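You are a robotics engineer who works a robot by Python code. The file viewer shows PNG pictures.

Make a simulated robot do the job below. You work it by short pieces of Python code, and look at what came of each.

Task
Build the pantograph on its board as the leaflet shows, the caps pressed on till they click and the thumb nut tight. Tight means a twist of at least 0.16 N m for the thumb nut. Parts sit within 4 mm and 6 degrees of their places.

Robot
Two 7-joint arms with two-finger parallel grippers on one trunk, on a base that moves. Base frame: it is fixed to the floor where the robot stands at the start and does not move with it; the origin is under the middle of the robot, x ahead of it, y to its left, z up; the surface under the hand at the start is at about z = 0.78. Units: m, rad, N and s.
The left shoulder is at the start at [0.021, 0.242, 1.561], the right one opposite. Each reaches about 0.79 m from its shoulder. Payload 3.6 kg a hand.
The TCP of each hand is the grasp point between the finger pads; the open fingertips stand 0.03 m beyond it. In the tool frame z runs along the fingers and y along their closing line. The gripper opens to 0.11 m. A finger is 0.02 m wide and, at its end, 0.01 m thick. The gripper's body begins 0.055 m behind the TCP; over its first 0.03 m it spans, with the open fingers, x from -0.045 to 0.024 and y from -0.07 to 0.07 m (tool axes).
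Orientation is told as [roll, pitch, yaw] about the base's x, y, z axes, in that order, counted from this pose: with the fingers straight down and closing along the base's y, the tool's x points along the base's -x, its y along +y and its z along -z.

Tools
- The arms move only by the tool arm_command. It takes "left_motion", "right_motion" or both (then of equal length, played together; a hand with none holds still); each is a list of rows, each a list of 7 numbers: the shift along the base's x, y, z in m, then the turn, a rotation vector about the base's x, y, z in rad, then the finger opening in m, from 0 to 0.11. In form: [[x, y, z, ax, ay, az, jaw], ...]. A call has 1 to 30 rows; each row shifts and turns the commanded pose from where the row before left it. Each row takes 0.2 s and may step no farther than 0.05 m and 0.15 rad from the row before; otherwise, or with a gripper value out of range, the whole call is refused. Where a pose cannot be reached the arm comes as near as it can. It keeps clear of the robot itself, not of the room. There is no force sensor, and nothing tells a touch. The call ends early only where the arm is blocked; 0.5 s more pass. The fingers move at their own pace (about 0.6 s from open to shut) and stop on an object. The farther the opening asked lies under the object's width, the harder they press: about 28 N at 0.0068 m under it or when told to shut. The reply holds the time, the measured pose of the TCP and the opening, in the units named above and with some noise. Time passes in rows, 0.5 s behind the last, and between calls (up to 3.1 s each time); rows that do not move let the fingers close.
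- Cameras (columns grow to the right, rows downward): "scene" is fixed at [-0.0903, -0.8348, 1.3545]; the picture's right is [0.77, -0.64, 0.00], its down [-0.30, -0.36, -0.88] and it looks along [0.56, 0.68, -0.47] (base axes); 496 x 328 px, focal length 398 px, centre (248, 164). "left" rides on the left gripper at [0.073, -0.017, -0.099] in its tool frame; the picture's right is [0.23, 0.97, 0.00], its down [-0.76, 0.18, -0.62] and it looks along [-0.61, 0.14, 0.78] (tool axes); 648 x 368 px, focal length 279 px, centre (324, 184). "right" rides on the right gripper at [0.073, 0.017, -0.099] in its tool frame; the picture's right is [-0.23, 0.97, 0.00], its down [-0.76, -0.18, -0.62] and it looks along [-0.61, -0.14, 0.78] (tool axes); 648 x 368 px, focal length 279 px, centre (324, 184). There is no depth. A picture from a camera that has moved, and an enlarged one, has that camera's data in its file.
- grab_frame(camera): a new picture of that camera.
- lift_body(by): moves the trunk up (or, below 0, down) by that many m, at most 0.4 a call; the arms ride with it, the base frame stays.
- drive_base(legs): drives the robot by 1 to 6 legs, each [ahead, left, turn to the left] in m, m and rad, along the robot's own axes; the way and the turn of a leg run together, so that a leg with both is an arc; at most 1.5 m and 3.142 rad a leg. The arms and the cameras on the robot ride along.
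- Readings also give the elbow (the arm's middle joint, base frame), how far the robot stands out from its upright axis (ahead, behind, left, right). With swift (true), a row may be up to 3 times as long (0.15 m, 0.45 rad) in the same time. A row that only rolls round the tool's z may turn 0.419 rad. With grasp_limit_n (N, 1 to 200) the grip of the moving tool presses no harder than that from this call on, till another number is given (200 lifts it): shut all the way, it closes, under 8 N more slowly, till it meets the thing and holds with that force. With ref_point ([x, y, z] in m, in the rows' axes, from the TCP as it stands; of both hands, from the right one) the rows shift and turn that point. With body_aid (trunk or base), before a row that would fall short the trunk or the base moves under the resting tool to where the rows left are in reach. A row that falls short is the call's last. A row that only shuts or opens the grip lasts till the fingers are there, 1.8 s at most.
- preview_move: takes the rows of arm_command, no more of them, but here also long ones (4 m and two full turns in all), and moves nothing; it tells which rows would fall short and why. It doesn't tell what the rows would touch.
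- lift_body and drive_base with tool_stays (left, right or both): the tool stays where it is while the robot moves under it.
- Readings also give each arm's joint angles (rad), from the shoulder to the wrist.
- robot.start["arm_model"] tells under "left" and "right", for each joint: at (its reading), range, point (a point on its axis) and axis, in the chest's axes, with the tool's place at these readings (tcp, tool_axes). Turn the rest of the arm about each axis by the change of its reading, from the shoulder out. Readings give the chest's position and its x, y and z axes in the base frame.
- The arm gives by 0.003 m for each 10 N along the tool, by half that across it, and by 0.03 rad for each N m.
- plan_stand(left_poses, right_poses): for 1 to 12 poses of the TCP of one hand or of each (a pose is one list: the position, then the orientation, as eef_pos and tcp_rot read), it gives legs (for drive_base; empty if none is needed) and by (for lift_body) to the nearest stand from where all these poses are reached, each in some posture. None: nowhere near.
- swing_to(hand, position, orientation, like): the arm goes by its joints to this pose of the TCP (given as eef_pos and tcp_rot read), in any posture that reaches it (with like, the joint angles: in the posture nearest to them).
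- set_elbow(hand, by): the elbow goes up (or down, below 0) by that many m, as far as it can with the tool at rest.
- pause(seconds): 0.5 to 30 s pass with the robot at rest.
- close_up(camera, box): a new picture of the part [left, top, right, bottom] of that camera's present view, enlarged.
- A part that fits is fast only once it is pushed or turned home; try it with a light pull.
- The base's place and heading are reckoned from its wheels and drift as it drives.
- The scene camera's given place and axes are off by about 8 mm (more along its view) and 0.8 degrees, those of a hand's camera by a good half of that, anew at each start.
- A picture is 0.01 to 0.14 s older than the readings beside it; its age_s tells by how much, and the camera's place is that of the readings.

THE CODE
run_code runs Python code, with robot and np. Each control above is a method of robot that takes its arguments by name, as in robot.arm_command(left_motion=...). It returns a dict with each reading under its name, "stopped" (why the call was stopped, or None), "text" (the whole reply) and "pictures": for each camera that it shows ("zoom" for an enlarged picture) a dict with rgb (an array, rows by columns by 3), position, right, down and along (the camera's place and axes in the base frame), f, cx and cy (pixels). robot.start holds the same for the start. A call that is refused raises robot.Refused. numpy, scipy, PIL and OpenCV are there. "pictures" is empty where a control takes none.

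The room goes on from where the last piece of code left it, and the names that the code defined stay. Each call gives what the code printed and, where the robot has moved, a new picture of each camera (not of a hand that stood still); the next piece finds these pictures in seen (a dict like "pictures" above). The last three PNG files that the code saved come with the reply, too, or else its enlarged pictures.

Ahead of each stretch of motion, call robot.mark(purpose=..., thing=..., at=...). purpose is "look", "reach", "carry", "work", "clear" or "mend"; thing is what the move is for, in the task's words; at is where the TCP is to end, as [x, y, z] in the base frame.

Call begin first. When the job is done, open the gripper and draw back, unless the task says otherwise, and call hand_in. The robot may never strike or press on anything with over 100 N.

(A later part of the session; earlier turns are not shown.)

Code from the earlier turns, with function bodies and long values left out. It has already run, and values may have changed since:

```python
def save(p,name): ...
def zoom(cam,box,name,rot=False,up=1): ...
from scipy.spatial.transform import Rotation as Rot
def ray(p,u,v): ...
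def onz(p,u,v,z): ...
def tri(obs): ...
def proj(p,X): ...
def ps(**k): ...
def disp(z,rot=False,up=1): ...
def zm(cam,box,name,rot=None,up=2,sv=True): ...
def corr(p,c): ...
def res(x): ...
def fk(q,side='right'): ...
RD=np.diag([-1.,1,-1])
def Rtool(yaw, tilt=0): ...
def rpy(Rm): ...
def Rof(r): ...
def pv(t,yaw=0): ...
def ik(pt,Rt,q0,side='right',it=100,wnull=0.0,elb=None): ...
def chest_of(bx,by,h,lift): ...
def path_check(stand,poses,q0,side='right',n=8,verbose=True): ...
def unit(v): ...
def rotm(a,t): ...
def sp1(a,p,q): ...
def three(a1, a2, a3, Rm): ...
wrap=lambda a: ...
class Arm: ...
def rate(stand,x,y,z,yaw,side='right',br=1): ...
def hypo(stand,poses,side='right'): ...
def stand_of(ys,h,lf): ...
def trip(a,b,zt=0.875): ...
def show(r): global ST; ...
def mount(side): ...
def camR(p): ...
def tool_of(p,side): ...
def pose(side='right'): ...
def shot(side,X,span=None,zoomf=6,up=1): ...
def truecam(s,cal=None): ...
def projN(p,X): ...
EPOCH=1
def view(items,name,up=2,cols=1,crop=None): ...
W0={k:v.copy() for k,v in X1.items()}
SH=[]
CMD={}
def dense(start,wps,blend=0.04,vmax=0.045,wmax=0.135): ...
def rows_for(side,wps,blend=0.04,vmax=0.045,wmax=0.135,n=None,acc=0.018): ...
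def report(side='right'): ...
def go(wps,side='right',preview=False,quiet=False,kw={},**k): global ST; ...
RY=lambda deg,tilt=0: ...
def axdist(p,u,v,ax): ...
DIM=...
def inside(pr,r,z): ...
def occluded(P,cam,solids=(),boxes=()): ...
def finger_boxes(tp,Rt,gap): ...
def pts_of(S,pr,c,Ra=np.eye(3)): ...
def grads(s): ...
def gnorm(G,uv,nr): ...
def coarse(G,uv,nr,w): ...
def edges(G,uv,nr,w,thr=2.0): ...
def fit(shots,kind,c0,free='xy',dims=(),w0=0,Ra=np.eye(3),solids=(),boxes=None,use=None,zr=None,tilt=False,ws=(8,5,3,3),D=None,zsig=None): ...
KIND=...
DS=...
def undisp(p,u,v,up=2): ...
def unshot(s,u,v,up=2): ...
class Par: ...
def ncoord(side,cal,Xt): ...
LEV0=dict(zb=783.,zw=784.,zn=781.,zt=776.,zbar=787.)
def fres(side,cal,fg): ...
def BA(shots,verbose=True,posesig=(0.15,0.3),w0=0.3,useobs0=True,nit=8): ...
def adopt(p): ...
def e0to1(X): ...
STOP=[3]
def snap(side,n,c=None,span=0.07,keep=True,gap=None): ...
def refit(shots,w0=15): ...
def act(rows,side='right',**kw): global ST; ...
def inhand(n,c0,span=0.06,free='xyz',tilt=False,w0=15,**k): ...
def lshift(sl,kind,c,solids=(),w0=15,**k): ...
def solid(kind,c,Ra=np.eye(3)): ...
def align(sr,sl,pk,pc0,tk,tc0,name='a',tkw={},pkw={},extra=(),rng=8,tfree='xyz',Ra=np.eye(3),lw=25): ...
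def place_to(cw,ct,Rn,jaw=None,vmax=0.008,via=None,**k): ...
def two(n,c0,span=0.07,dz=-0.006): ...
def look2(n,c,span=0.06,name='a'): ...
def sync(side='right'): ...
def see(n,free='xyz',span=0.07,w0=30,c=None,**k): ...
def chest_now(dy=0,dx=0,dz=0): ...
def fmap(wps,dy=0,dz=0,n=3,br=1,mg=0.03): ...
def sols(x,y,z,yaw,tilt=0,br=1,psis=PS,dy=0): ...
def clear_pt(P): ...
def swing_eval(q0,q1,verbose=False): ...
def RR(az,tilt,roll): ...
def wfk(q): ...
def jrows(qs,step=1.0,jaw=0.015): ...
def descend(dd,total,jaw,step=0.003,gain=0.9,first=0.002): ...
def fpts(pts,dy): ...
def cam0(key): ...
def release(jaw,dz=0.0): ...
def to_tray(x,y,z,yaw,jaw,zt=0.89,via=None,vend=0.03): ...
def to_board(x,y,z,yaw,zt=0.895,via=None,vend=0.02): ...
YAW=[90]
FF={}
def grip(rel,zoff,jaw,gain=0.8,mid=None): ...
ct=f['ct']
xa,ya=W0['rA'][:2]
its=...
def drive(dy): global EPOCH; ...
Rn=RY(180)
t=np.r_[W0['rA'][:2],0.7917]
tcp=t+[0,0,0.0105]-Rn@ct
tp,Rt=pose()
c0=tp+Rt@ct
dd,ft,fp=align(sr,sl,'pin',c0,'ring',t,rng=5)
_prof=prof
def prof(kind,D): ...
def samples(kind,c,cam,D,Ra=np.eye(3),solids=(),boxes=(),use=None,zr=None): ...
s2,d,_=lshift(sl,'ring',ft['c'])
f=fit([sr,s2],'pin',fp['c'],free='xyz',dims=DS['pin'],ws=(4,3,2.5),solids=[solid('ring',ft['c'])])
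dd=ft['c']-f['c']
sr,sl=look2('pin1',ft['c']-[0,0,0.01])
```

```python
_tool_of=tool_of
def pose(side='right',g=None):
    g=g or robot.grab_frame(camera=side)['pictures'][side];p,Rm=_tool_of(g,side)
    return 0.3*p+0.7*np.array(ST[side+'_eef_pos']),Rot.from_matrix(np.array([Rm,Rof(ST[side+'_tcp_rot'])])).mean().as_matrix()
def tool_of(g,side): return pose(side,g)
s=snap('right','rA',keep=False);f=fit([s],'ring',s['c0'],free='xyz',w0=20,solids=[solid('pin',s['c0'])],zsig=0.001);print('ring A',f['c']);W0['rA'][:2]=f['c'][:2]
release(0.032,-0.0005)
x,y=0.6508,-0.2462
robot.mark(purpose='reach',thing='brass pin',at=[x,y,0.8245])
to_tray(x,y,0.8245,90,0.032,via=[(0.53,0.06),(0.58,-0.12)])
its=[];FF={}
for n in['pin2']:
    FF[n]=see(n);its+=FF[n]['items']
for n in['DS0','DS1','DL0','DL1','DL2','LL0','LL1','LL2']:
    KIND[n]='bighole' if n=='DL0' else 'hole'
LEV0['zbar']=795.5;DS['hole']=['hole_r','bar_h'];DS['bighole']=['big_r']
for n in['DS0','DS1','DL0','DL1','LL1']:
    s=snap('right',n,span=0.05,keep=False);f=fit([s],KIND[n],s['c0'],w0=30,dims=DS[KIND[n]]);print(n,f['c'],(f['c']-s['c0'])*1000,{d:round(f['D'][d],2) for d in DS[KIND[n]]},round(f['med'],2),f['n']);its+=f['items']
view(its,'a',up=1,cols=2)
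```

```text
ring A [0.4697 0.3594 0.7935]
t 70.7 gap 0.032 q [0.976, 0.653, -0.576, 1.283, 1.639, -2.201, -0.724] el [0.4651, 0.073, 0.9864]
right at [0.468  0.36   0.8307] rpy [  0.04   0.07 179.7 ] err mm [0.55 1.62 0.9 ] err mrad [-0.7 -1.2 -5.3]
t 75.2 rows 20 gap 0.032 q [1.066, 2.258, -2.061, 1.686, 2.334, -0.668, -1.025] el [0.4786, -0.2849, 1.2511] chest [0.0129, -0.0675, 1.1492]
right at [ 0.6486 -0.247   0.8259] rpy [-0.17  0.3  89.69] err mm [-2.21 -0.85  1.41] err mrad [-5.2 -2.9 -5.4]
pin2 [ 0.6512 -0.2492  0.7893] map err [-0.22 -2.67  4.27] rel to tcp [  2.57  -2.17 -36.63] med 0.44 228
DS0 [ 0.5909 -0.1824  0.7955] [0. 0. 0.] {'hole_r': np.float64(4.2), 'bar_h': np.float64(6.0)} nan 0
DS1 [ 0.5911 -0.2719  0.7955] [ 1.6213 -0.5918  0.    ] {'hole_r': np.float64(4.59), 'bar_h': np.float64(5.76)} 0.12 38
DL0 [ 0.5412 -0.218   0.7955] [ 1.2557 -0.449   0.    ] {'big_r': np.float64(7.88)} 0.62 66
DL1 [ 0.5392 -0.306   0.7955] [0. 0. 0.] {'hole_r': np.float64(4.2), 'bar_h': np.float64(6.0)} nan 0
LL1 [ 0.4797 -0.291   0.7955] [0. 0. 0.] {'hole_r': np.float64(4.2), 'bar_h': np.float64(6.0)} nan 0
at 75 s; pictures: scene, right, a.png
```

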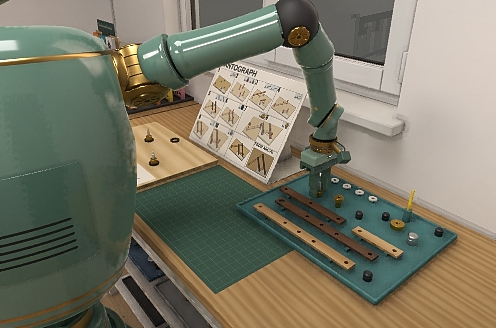

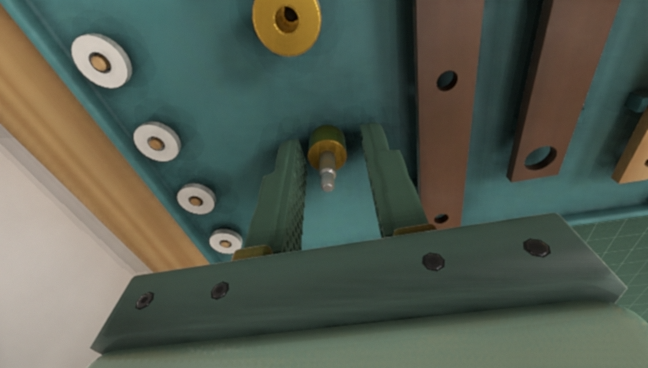

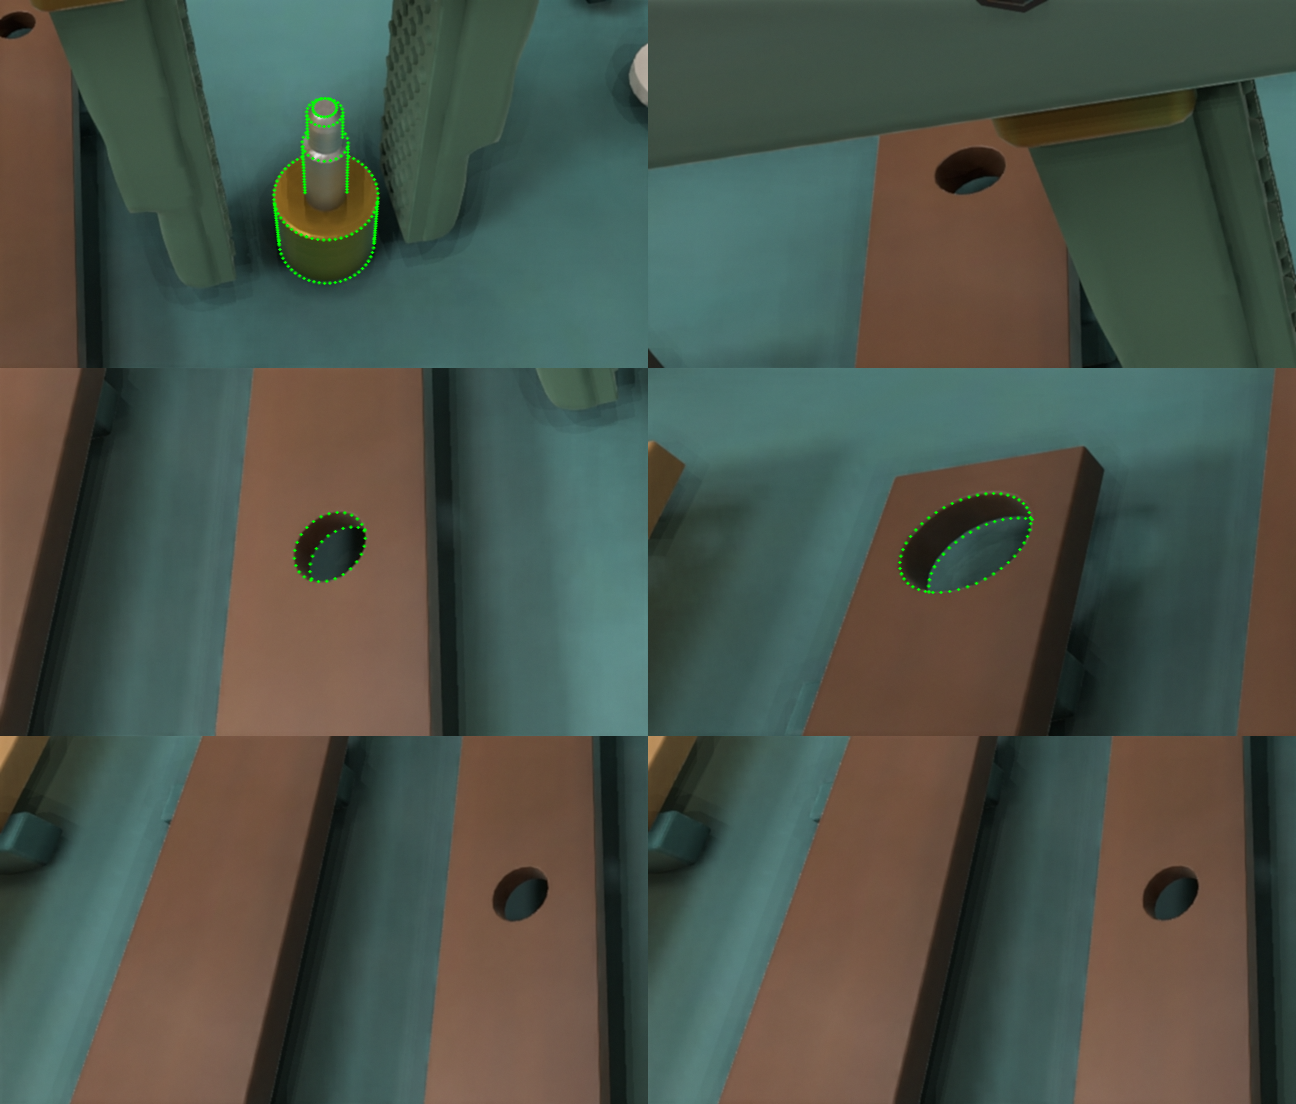

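```python
act([[0.0022,-0.0012,0,0,0,0,0.028],[0,0,0,0,0,0,0.015]])
f=inhand('pin2',FF['pin2']['c']);ct=f['ct']
Rn=RY(170);t=np.r_[W0['rB'][:2]+[0.0025,0.001],0.7932];tcp=t+[0,0,0.0105]-Rn@ct
robot.mark(purpose='carry',thing='brass pin',at=[float(tcp[0]),float(tcp[1]),0.83])
to_board(*tcp,170,via=[(0.58,-0.12),(0.53,0.08)],zt=0.885)
tp,Rt=pose();c0=tp+Rt@ct;sr,sl=two('pin2',c0)
dd,ft,fp=align(sr,sl,'pin',c0,'ring',t,rng=5);print(ST['right_eef_pos'])
```

```text
t 76.0 gap 0.0188 q [1.073, 2.253, -2.063, 1.669, 2.342, -0.681, -1.03] el [0.4783, -0.2861, 1.2457]
right at [ 0.6517 -0.2468  0.826 ] rpy [-0.26  0.32 89.66] err mm [-1.34  0.57  1.48] err mrad [-5.5 -4.5 -5.9]
pin2 in hand mm [ 1.4   0.21 37.01] world [ 0.6516 -0.2484  0.789 ] axis mrad [0. 0.] med 0.41 171
t 80.3 rows 19 gap 0.0188 q [0.848, 0.857, -0.471, 1.395, 1.733, -2.185, -0.648] el [0.5056, 0.0185, 0.9929] chest [0.0121, -0.0669, 1.1501]
right at [0.5344 0.3021 0.8413] rpy [ -0.28   0.1  169.78] err mm [-0.64  0.38  0.61] err mrad [ 4.5 -2.6 -3.8]
target [0.5365 0.3007 0.7943] map err [ 0.04 -0.54  1.09] med 0.29 [116, 189] left shift [ 0.    1.44 -2.57]
part [0.5358 0.3018 0.8037] in hand [ 1.33  0.21 37.61] med 0.49 [168, 176] depth corr -1.9
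delta mm [ 0.65 -1.09 -9.42]  right only [ 1.65 -1.44 -7.98]  left part fit [ 0.65 -1.09 -9.43]
[0.5346, 0.3018, 0.8417]
at 80 s; pictures: scene, right, a.png
```

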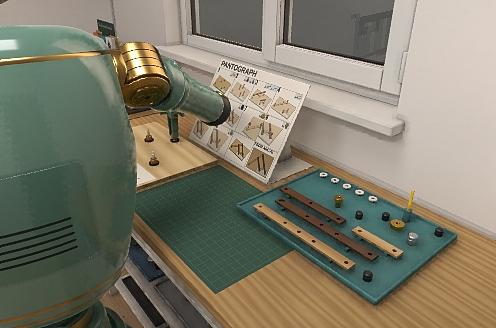

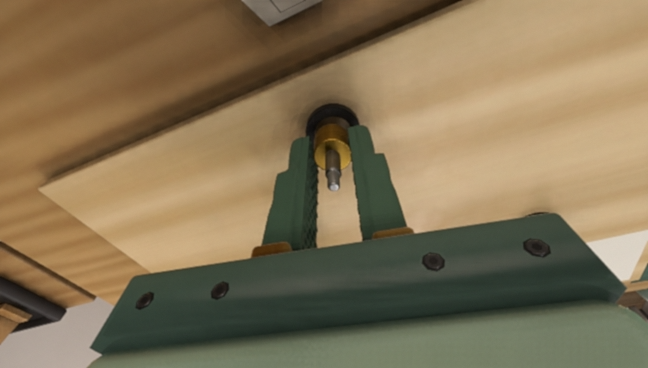

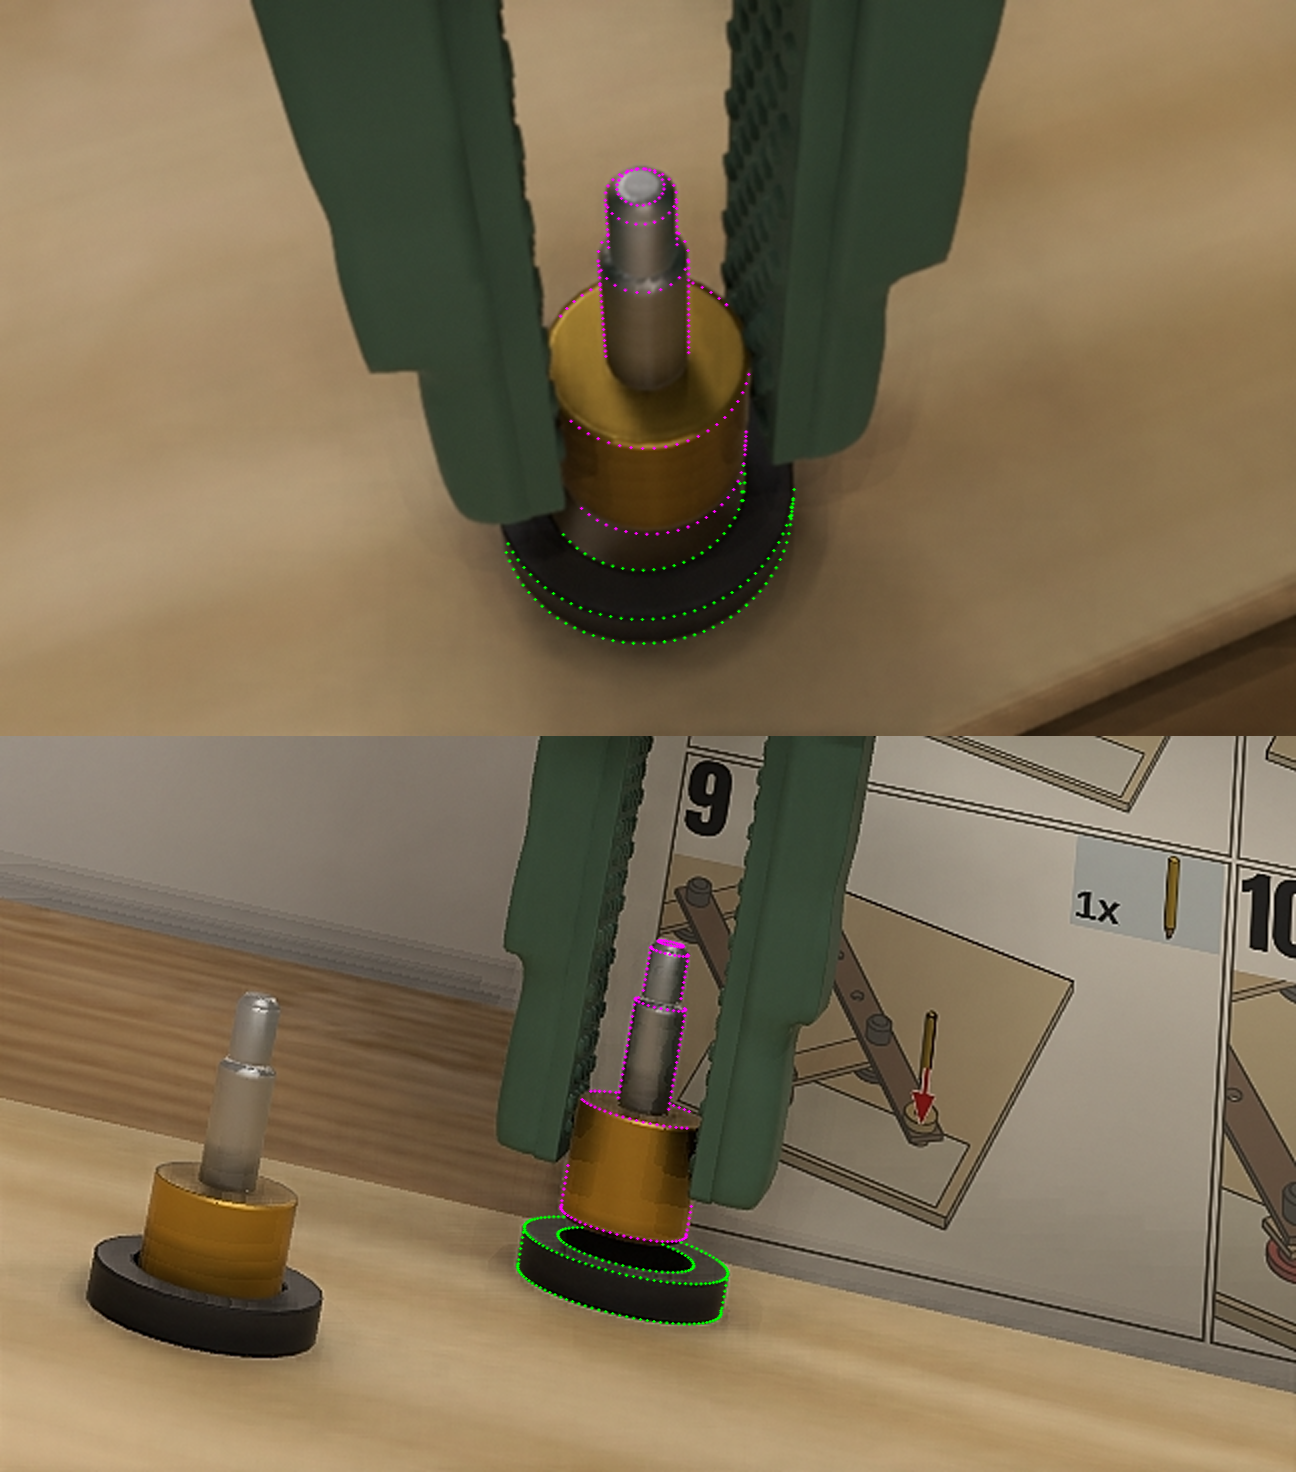

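```python
W0['rB'][:2]=ft['c'][:2]
descend(dd,-dd[2],0.015,first=0.0012)
sr,sl=look2('pin2',ft['c']-[0,0,0.01])
```

```text
t 81.4 gap 0.0188 q [0.831, 0.85, -0.466, 1.382, 1.703, -2.154, -0.675] el [0.502, 0.0147, 0.9896]
right at [0.5361 0.3022 0.8314] rpy [ -0.18   0.1  169.77] err mm [0.41 1.44 0.08] err mrad [ 2.8 -2.3 -4. ]
asked 9.4 sank 9.6
at 81 s; pictures: scene, right, a.png
```

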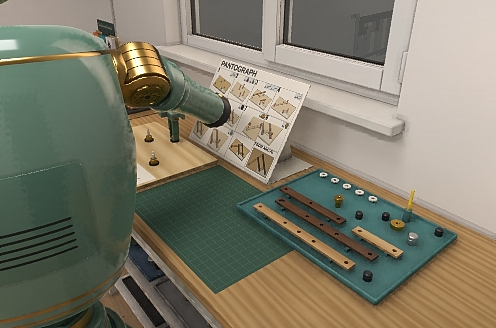

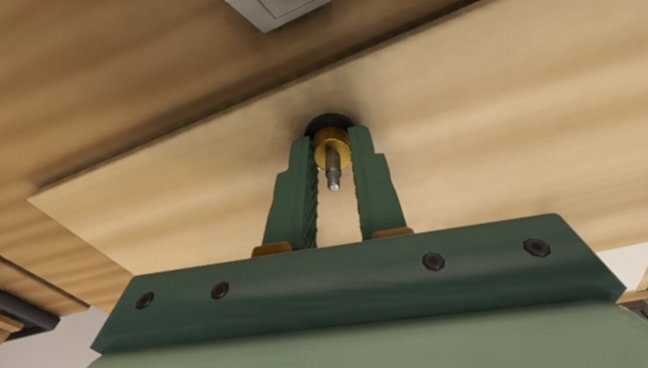

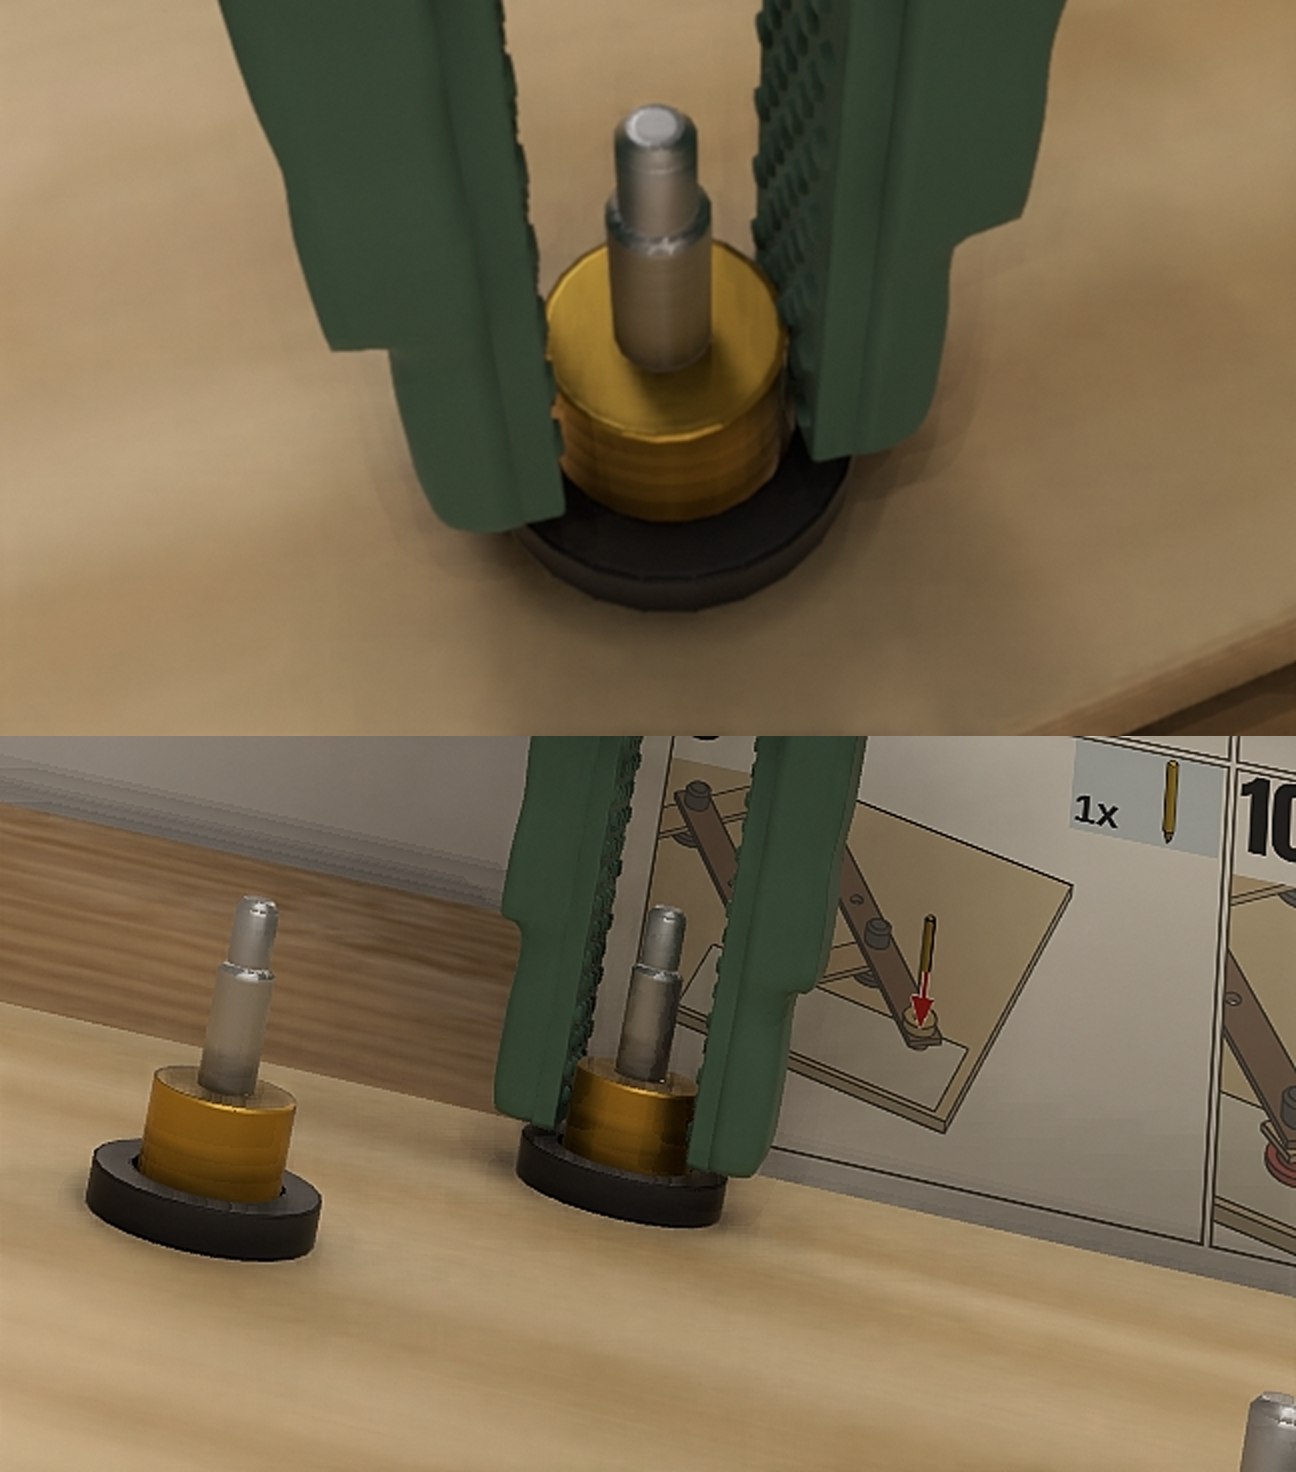

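```python
for n,v in W0.items():
    if n in('rA','rB'): continue
    t=np.clip((v[1]+0.25)/0.58,-0.6,1.3);v[0]+=0.001+0.00155*t;v[1]+=-0.0007+0.0018*(v[1]>0)
LEV0.update(zb=793.5,zt=786.5,zw=792.8,zbar=796.3,zn=791.5);DIM.update(hole_r=4.55,bar_h=5.9,big_r=7.9)
release(0.032)
c=(W0['LS0']+W0['LS1'])/2
robot.mark(purpose='reach',thing='short light bar',at=[float(c[0]),float(c[1]),0.823])
to_tray(c[0],c[1],0.823,90,0.036,via=[(0.53,0.06),(0.57,-0.2)],zt=0.885)
its=[]
for n in['LS0','LS1']:
    KIND[n]='hole';s=snap('right',n,span=0.06,keep=False);f=fit([s],KIND[n],s['c0'],w0=30);print(n,f['c'],(f['c']-s['c0'])*1000,round(f['med'],2),f['n']);its+=f['items'];FF[n]=f
for n in['cap2','cap3','nut','weight']:
    FF[n]=f=see(n,free='xy');its+=f['items']
view(its,'a',up=1,cols=2)
```

```text
t 81.9 gap 0.0319 q [0.829, 0.85, -0.468, 1.384, 1.703, -2.154, -0.674] el [0.502, 0.0147, 0.9896]
right at [0.5355 0.3012 0.8315] rpy [ -0.16   0.1  169.81] err mm [-0.14  0.44  0.17] err mrad [ 2.4 -2.1 -3.2]
t 86.9 rows 23 gap 0.0359 q [1.424, 2.532, -2.452, 1.251, 2.651, -0.892, -1.742] el [0.4012, -0.3628, 1.2025] chest [0.0128, -0.0672, 1.1511]
right at [ 0.5914 -0.4674  0.8231] rpy [ 0.03 -0.   89.87] err mm [ 3.08 -1.11  0.14] err mrad [ 0.1  0.5 -2.3]
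LS0 [ 0.5914 -0.4237  0.7963] [ 3.1063 -1.4825  0.    ] 0.29 35
LS1 [ 0.5908 -0.5118  0.7963] [ 2.5515 -1.27    0.    ] 0.24 41
cap2 [ 0.6499 -0.3767  0.7865] map err [0. 0. 0.] rel to tcp [ 58.53  90.73 -36.64] med nan 0
cap3 [ 0.6965 -0.4231  0.7865] map err [ 2.79 -0.57  0.  ] rel to tcp [105.17  44.37 -36.64] med 0.49 124
nut [ 0.6833 -0.4617  0.7915] map err [2.97 0.07 0.  ] rel to tcp [ 91.94   5.78 -31.64] med 0.61 188
weight [ 0.6612 -0.5126  0.7865] map err [ 3.42 -0.05  0.  ] rel to tcp [ 69.8  -45.17 -36.64] med 0.42 183
at 87 s; pictures: scene, right, a.png
```

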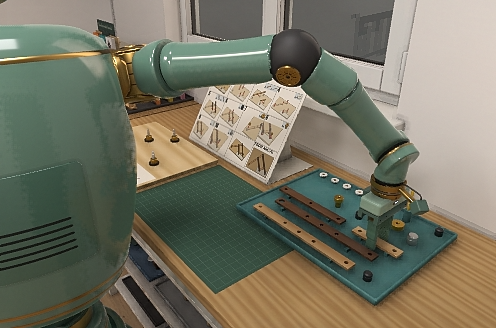

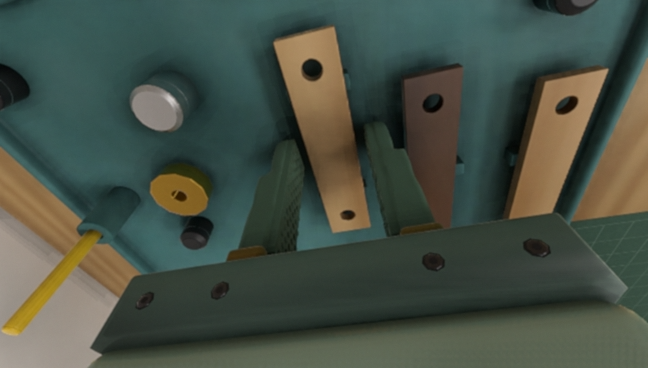

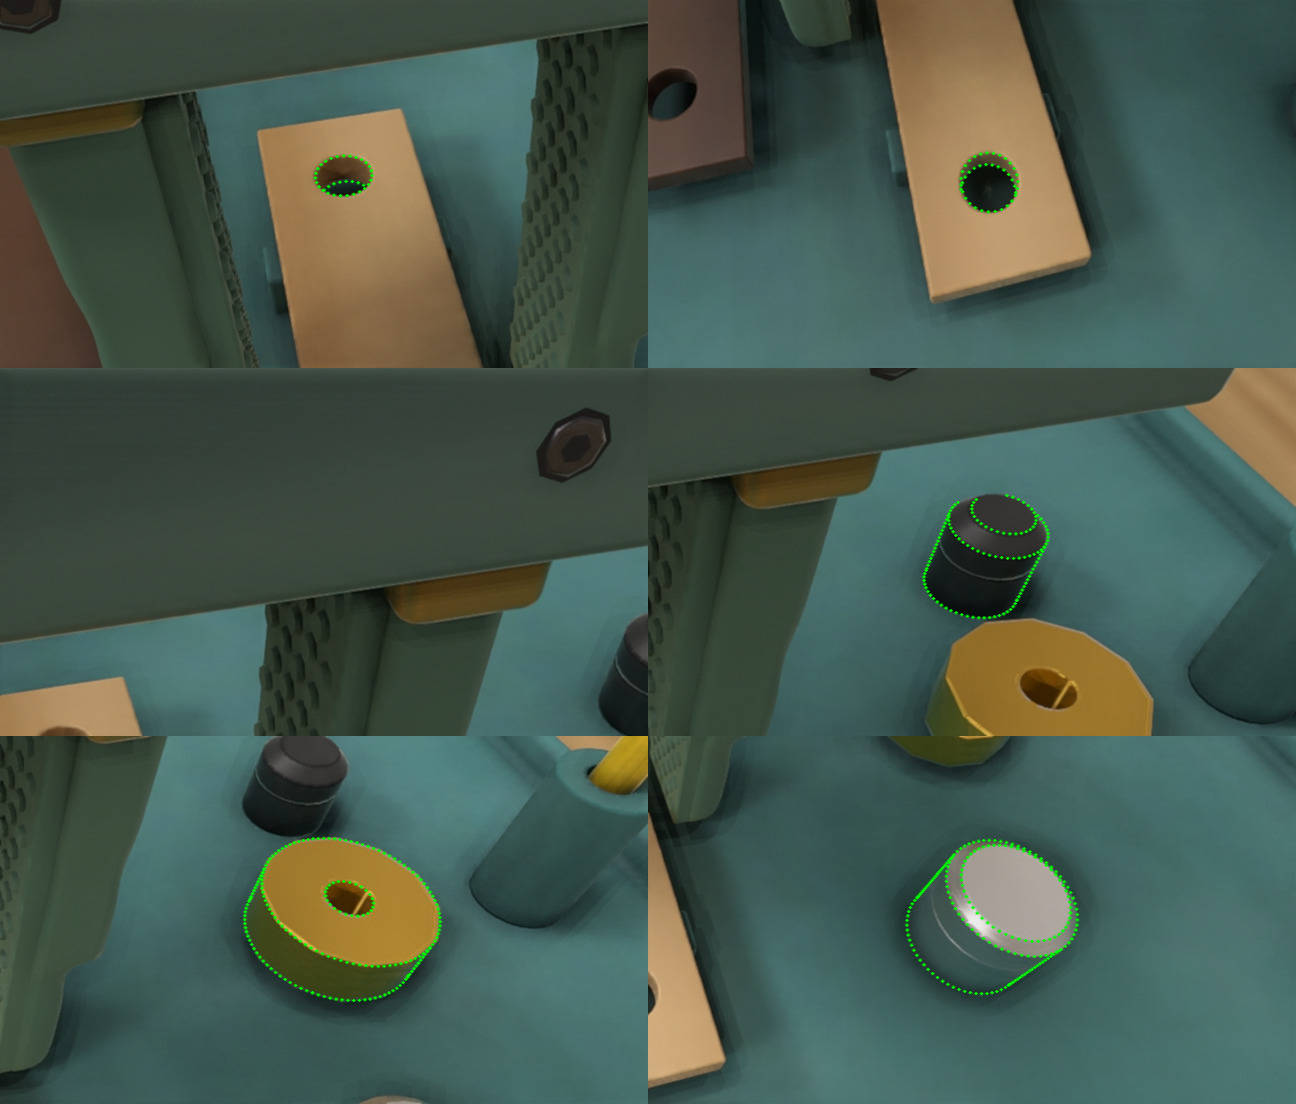

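```python
act([[0,0,0,0,0,0,0.017]])
DIM.update(pitch=44.17,bar_w=11.0,bar_e=15.0)
BARS=dict(LS=([-1,1],None),LL=([-3,-1,0,1,3],None),DS=([-2,0,2],None),DL=([-3,-1,0,1,3],3))
def bar_samples(n,D):
    hs,big=BARS[n];p=D['pitch']/1000;L=hs[-1]*p+D['bar_e']/1000;w=D['bar_w']/1000;h=D['bar_h']/1000;P=[];T=[]
    for k in hs:
        r=(D['big_r'] if k==big else D['hole_r'])/1000
        for a in np.linspace(0,2*np.pi,32,endpoint=False): P.append((k*p+r*np.cos(a),r*np.sin(a),h));T.append((-np.sin(a),np.cos(a),0))
    for z in(0,h):
        for sg in(1,-1):
            for t in np.linspace(-1,1,22*hs[-1]+8)[1:-1]: P.append((t*L,sg*w,z));T.append((1,0,0))
            for t in np.linspace(-1,1,14)[1:-1]: P.append((sg*L,t*w,z));T.append((0,1,0))
    for sx in(1,-1):
        for sy in(1,-1):
            for t in(0.3,0.5,0.7): P.append((sx*L,sy*w,t*h));T.append((0,0,1))
    return np.array(P),np.array(T,float)
def bar_box(o,D):
    hs,_=BARS[o['bar']];L=hs[-1]*D['pitch']/1000+D['bar_e']/1000;e=0.00015
    return (o['c'],o['Ra'],np.array([-L+e,-D['bar_w']/1000+e,e]),np.array([L-e,D['bar_w']/1000-e,D['bar_h']/1000-e]))
def hole(o,k,top=False): return o['c']+o['Ra']@[k*DIM['pitch']/1000,0,DIM['bar_h']/1000*top]
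def occ_box(P,cam,boxes):
    occ=np.zeros(len(P),bool)
    for c,Ra,lo,hi in boxes:
        o=(P-c)@Ra;dd=(cam-P)@Ra;dd[np.abs(dd)<1e-9]=1e-9;t0=(lo-o)/dd;t1=(hi-o)/dd
        a=np.minimum(t0,t1).max(1);b=np.maximum(t0,t1).min(1);occ|=(a<b)&(b>1e-5)&(a<1)
    return occ
def obj_samples(n,objs,cam,D,bx):
    o=objs[n];sol=[(prof(v['kind'],D),v['c'],v['Ra']) for k,v in objs.items() if k!=n and 'kind' in v and np.linalg.norm(np.cross(v['c']-o['c'],unit(cam['position']-o['c'])))<(0.2 if 'bar' in o else 0.07)]
    bb=[bar_box(v,D) for k,v in objs.items() if 'bar' in v]
    if 'bar' in o:
        Pl,Tl=bar_samples(o['bar'],D);P=o['c']+Pl@o['Ra'].T;T=Tl@o['Ra'].T;uv=projN(cam,P)
        ok=(uv[:,0]>-30)&(uv[:,0]<680)&(uv[:,1]>-30)&(uv[:,1]<400)&((P-cam['position'])@cam['along']>0.02)
        ok[ok]=~occluded(P[ok],cam['position'],sol,bx);ok&=~occ_box(P,cam['position'],bb)
        S=np.where(ok)[0];P,T=P[ok],T[ok];uv=projN(cam,P);t2=projN(cam,P+1e-5*T)-uv;nr=np.c_[-t2[:,1],t2[:,0]];nr/=np.linalg.norm(nr,axis=1)[:,None]+1e-12
        return S,uv,nr
    u=projN(cam,o['c'])[0]
    if not(-250<u[0]<900 and -300<u[1]<670) or (o['c']-cam['position'])@cam['along']<0.02: return np.zeros((0,3)),np.zeros((0,2)),np.zeros((0,2))
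    S,uv,nr=samples(o['kind'],o['c'],cam,D,o['Ra'],sol,bx,o.get('use'))
    if len(S):
        ok=~occ_box(pts_of(S,prof(o['kind'],D),o['c'],o['Ra']),cam['position'],bb)&(uv[:,0]>-30)&(uv[:,0]<680)&(uv[:,1]>-30)&(uv[:,1]<400);S,uv,nr=S[ok],uv[ok],nr[ok]
    return S,uv,nr
def obj_pts(o,S,D):
    if 'bar' in o: return o['c']+bar_samples(o['bar'],D)[0][S]@o['Ra'].T
    return pts_of(S,prof(o['kind'],D),o['c'],o['Ra'])
def scene_fit(shots,objs,groups_,dims=(),w0=25,ws=(7,4,3,2.5),lsig=(3,6),name='a',up=1,cols=2,wg=10):
    """objs: name->dict(kind|bar,c,Ra). groups_: list of (names, sigmas[6] mm/mrad about their mean); an object may be in several groups."""
    D0=dict(DIM);cams0=[truecam(s) for s in shots];Gs=[grads(s) for s in shots]
    gc=[np.mean([objs[n]['c'] for n in g],0) for g,_ in groups_];lc=np.mean([o['c'] for o in objs.values()],0)
    sig=np.r_[[lsig[0]]*3,[lsig[1]]*3,np.concatenate([np.array(s,float) for _,s in groups_]),[1.0]*len(dims)];act_=sig>0
    def un(xa):
        x=np.zeros(len(sig));x[act_]=xa*sig[act_]/1000;O={k:dict(v) for k,v in objs.items()}
        for i,(g,_) in list(enumerate(groups_))[::-1]:
            v=x[6+6*i:12+6*i];Rg=Rot.from_rotvec(v[3:]).as_matrix()
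            for n in g: O[n]['c']=gc[i]+Rg@(O[n]['c']-gc[i])+v[:3];O[n]['Ra']=Rg@O[n]['Ra']
        D=dict(D0)
        for j,d in enumerate(dims): D[d]+=x[6+6*len(groups_)+j]*1000
        Rl=Rot.from_rotvec(x[3:6]).as_matrix()
        C=[{**c,'position':lc+Rl@(c['position']-lc)+x[:3],'right':Rl@c['right'],'down':Rl@c['down'],'along':Rl@c['along']} if s['side']=='left' else c for s,c in zip(shots,cams0)]
        return O,D,C,x
    def bx(s): return (finger_boxes(s['tp'],s['Rt'],s.get('gap',0.04)) if s['side']=='right' else [])+list(s.get('boxes',[]))
    xa=np.zeros(act_.sum())
    for it,w in enumerate((ws[0],)+tuple(ws)):
        O,D,C,_=un(xa);ob=[]
        for k,(s,cam,G) in enumerate(zip(shots,C,Gs)):
            sm={n:obj_samples(n,O,cam,D,bx(s)) for n in O if not O[n].get('ghost')};sm={n:v for n,v in sm.items() if len(v[0])>5}
            if not sm: continue
            for held in(False,True):
                ns=[n for n in sm if bool(O[n].get('held'))==held]
                if not ns: continue
                sh=np.zeros(2)
                if it<2 and (w0 if it==0 else wg):
                    sh=coarse(G,np.vstack([sm[n][1] for n in ns]),np.vstack([sm[n][2] for n in ns]),(8 if held and s['side']=='right' else w0) if it==0 else wg)
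                for n in ns:
                    S,uv,nr=sm[n];e,ok,wt=edges(G,uv+sh,nr,w)
                    if ok.sum(): ob.append((k,n,S[ok],e[ok],nr[ok],wt[ok]))
        def rs(xa):
            O,D,C,_=un(xa);return np.concatenate([((projN(C[k],obj_pts(O[n],S,D))-e)*nr).sum(1)*wt for k,n,S,e,nr,wt in ob])
        for j in range(4):
            r=rs(xa);J=np.array([(rs(xa+1e-3*e_)-r)/1e-3 for e_ in np.eye(len(xa))]).T
            sc_=max(0.7,w/4)*(8 if it<2 and j<2 else 1);wr=1/(1+(r/sc_)**2)/4.0
            xa=xa-np.linalg.solve(J.T@(J*wr[:,None])+np.eye(len(xa)),J.T@(r*wr)+xa)
    O,D,C,x=un(xa);r=rs(xa);i=0;med={}
    for k,n,S,*_ in ob: med.setdefault((shots[k]['side'][0],n),[]).extend(np.abs(r[i:i+len(S)]));i+=len(S)
    print('fit',{f'{a}:{b}':(round(float(np.median(v)),2),len(v)) for (a,b),v in med.items()},'left corr',(x[:6]*1000).round(1),{d:round(float(D[d]),2) for d in dims})
    its=[(s,[(obj_samples(n,O,cam,D,bx(s))[1],(255,0,255) if O[n].get('held') else (0,255,0)) for n in O if not O[n].get('ghost')]) for s,cam in zip(shots,C)]
    if name: view(its,name,up=up,cols=cols)
    return O,D
def sh_(side,X,span=0.07):
    s=shot(side,X,span=span);s['gap']=ST['right_finger_gap']
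    if side=='left': s['boxes']=finger_boxes(*pose(),s['gap'])
    return s
def RZ(deg): return rotm([0,0,1],np.radians(deg))
tp,Rt=pose();o=dict(bar='LS',c=np.r_[tp[:2],0.7963],Ra=RZ(90),held=True)
ss=[sh_('right',hole(o,k,True),0.07) for k in(-1,1)]
O,D=scene_fit(ss,{'LS':o},[(['LS'],[3,3,0.01,0,0,10])],dims=['bar_w','bar_e','hole_r','pitch','bar_h'],up=2,cols=1)
def inh(o):
    tp,Rt=pose();h=dict(ct=Rt.T@(o['c']-tp),Rt=Rt.T@o['Ra']);print('in hand',(h['ct']*1000).round(2),'rot mrad',(Rot.from_matrix(h['Rt']@RD.T).as_rotvec()*1000).round(1));return h
H=inh(O['LS'])
```

```text
t 87.7 gap 0.024 q [1.421, 2.534, -2.452, 1.257, 2.644, -0.883, -1.74] el [0.4014, -0.3647, 1.2057]
right at [ 0.5913 -0.4673  0.8231] rpy [-0.16  0.17 89.88] err mm [ 2.97 -0.97  0.11] err mrad [-2.9 -2.8 -2.1]
fit {'r:LS': (0.17, 136)} left corr [0. 0. 0. 0. 0. 0.] {'bar_w': 12.42, 'bar_e': 13.87, 'hole_r': 4.55, 'pitch': 43.98, 'bar_h': 6.0}
in hand [-0.05  0.18 26.81] rot mrad [-2.8 -2.9  4.6]
at 88 s; pictures: scene, right, a.png
```

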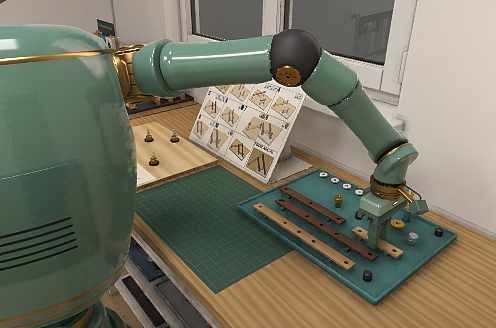

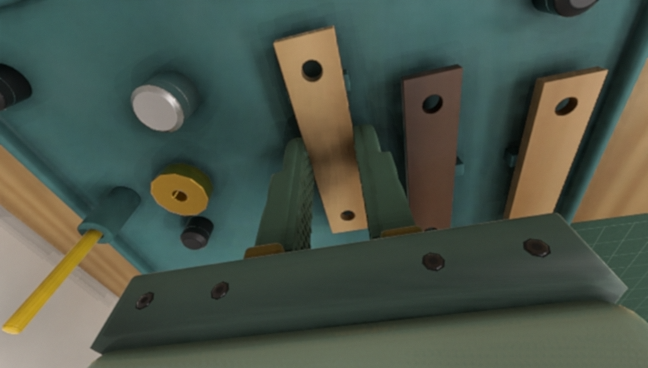

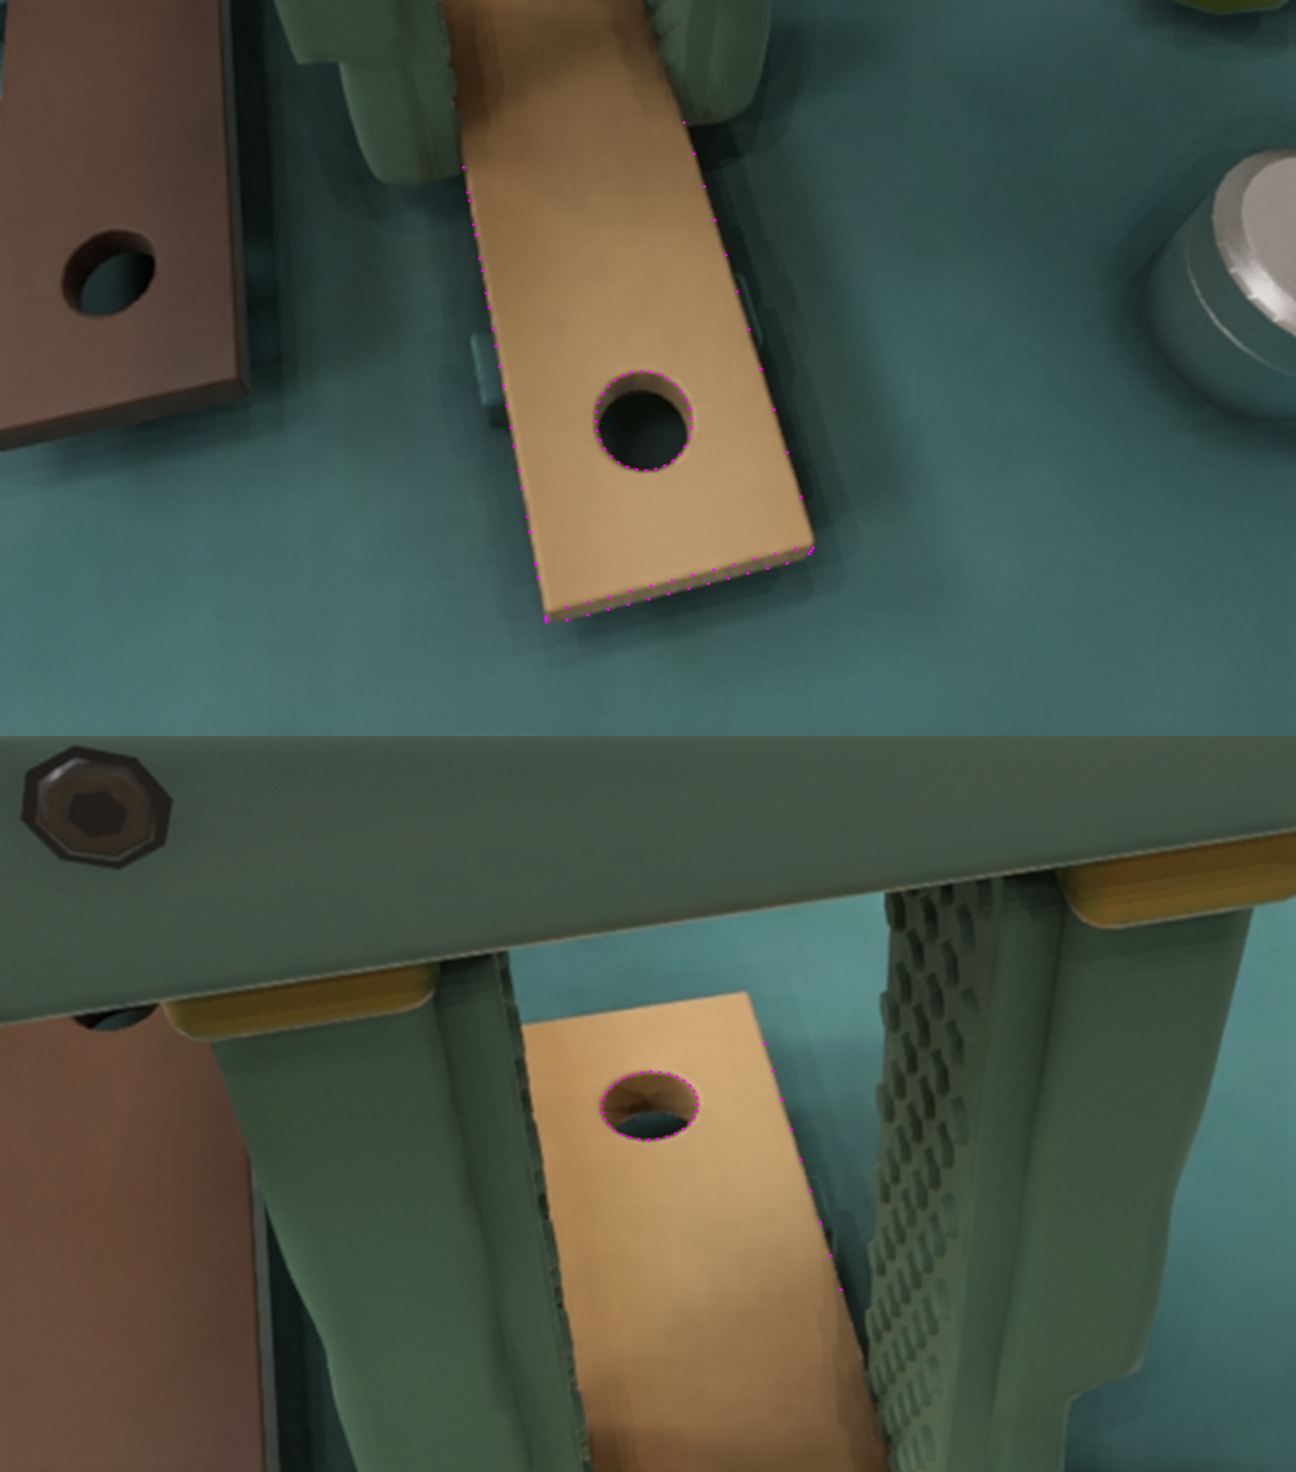

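```python
DIM.update(bar_w=12.5,bar_e=13.95,hole_r=4.58,pitch=44.2,bar_h=6.0)
O,D=scene_fit(ss,O,[(['LS'],[3,3,3,0,0,10])],name=None);H=inh(O['LS'])
ZB_=0.7935
def pinobjs(ns):
    o={}
    for n in ns:
        c=np.r_[W0[n][:2],ZB_]
        if n=='pivtop': o['piv']=dict(kind='pivot',c=c,Ra=np.eye(3))
        else: o[n]=dict(kind='ring',c=c,Ra=np.eye(3));o['p'+n[1]]=dict(kind='pin',c=c.copy(),Ra=np.eye(3))
    return o
def bar_goal(H,pa,ka,pb,kb,z):
    u=unit(np.r_[pb[:2]-pa[:2],0])*np.sign(kb-ka);c=np.r_[(pa[:2]+pb[:2])/2,z]-u*(ka+kb)/2*DIM['pitch']/1000;yaw=np.degrees(np.arctan2(u[1],u[0]))
    Rn=RZ(yaw)@H['Rt'].T;return c-Rn@H['ct'],Rn,np.degrees(rpy(Rn)[2])
tcp,Rn,yw=bar_goal(H,W0['rC'],-1,W0['rR'],1,0.8425);print(tcp,yw)
robot.mark(purpose='carry',thing='short light bar',at=[float(tcp[0]),float(tcp[1]),0.839])
to_board(*tcp,yw,via=[(0.57,-0.2),(0.51,0.03)],zt=0.893)
def held_bar(n,H):
    tp,Rt=pose();return dict(bar=n,c=tp+Rt@H['ct'],Ra=Rt@H['Rt'],held=True)
objs={**pinobjs(['rC','rR']),'LS':held_bar('LS',H)}
ss=[sh_('right',hole(objs['LS'],k)-[0,0,0.02],0.09) for k in(-1,1)]+[sh_('left',hole(objs['LS'],k)-[0,0,0.018],0.07) for k in(-1,1)]
O,D=scene_fit(ss,objs,[(['rC','pC','rR','pR'],[3,3,2,0,0,6]),(['pC'],[.6,.6,0,0,0,0]),(['pR'],[.6,.6,0,0,0,0]),(['LS'],[2,2,2,8,8,8])],up=1.5)
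def gaps(O,b,pairs):
    G_=[]
    for k,p in pairs:
        d=O[p]['c']+[0,0,(DIM['pin_zt'] if p!='piv' else DIM['piv_zt'])/1000]-hole(O[b],k);G_.append(d);print(p,'tip minus hole mm',(d*1000).round(2),' pin at',O[p]['c'])
    Hs=np.array([hole(O[b],k) for k,p in pairs]);G_=np.array(G_);m=Hs.mean(0);rr=Hs-m
    th=np.sum(rr[:,0]*G_[:,1]-rr[:,1]*G_[:,0])/np.sum(rr[:,:2]**2);tp,Rt=pose();d=G_.mean(0)+np.cross([0,0,th],tp-m)
    print('shift mm',(d*1000).round(2),'turn mrad',round(th*1000,1),'bar tilt mrad (along,across)',(O[b]['Ra'][2,:2]*1000).round(1));return d,th
d,th=gaps(O,'LS',[(-1,'pC'),(1,'pR')])
```

```text
fit {'r:LS': (0.16, 136)} left corr [0. 0. 0. 0. 0. 0.] {}
in hand [-0.46  0.11 27.45] rot mrad [-2.8 -2.9  4.5]
[0.365  0.2202 0.87  ] 139.35529738577253
t 92.5 rows 22 gap 0.024 q [-0.695, 2.433, 0.318, 2.129, 1.916, -0.81, 0.195] el [0.4856, 0.0753, 1.2813] chest [0.0135, -0.0668, 1.1494]
right at [0.3647 0.2223 0.8703] rpy [ -0.32   0.01 139.07] err mm [-0.31  2.09  0.37] err mrad [ 4.  -3.8 -5. ]
fit {'r:rC': (0.56, 140), 'r:pC': (0.54, 62), 'r:LS': (0.41, 139), 'l:rC': (0.26, 329), 'l:pC': (0.3, 244), 'l:rR': (0.41, 144), 'l:pR': (0.3, 355), 'l:LS': (0.34, 220)} left corr [ 2.3 -2.  -0.2 -1.3 -3.8 -4.3] {}
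pC tip minus hole mm [-0.38 -3.35 -6.06]  pin at [0.3974 0.1902 0.793 ]
pR tip minus hole mm [-0.08 -3.4  -6.47]  pin at [0.331  0.2482 0.793 ]
shift mm [-0.23 -3.37 -6.27] turn mrad -1.8 bar tilt mrad (along,across) [4.7 7. ]
at 92 s; pictures: scene, right, a.png
```

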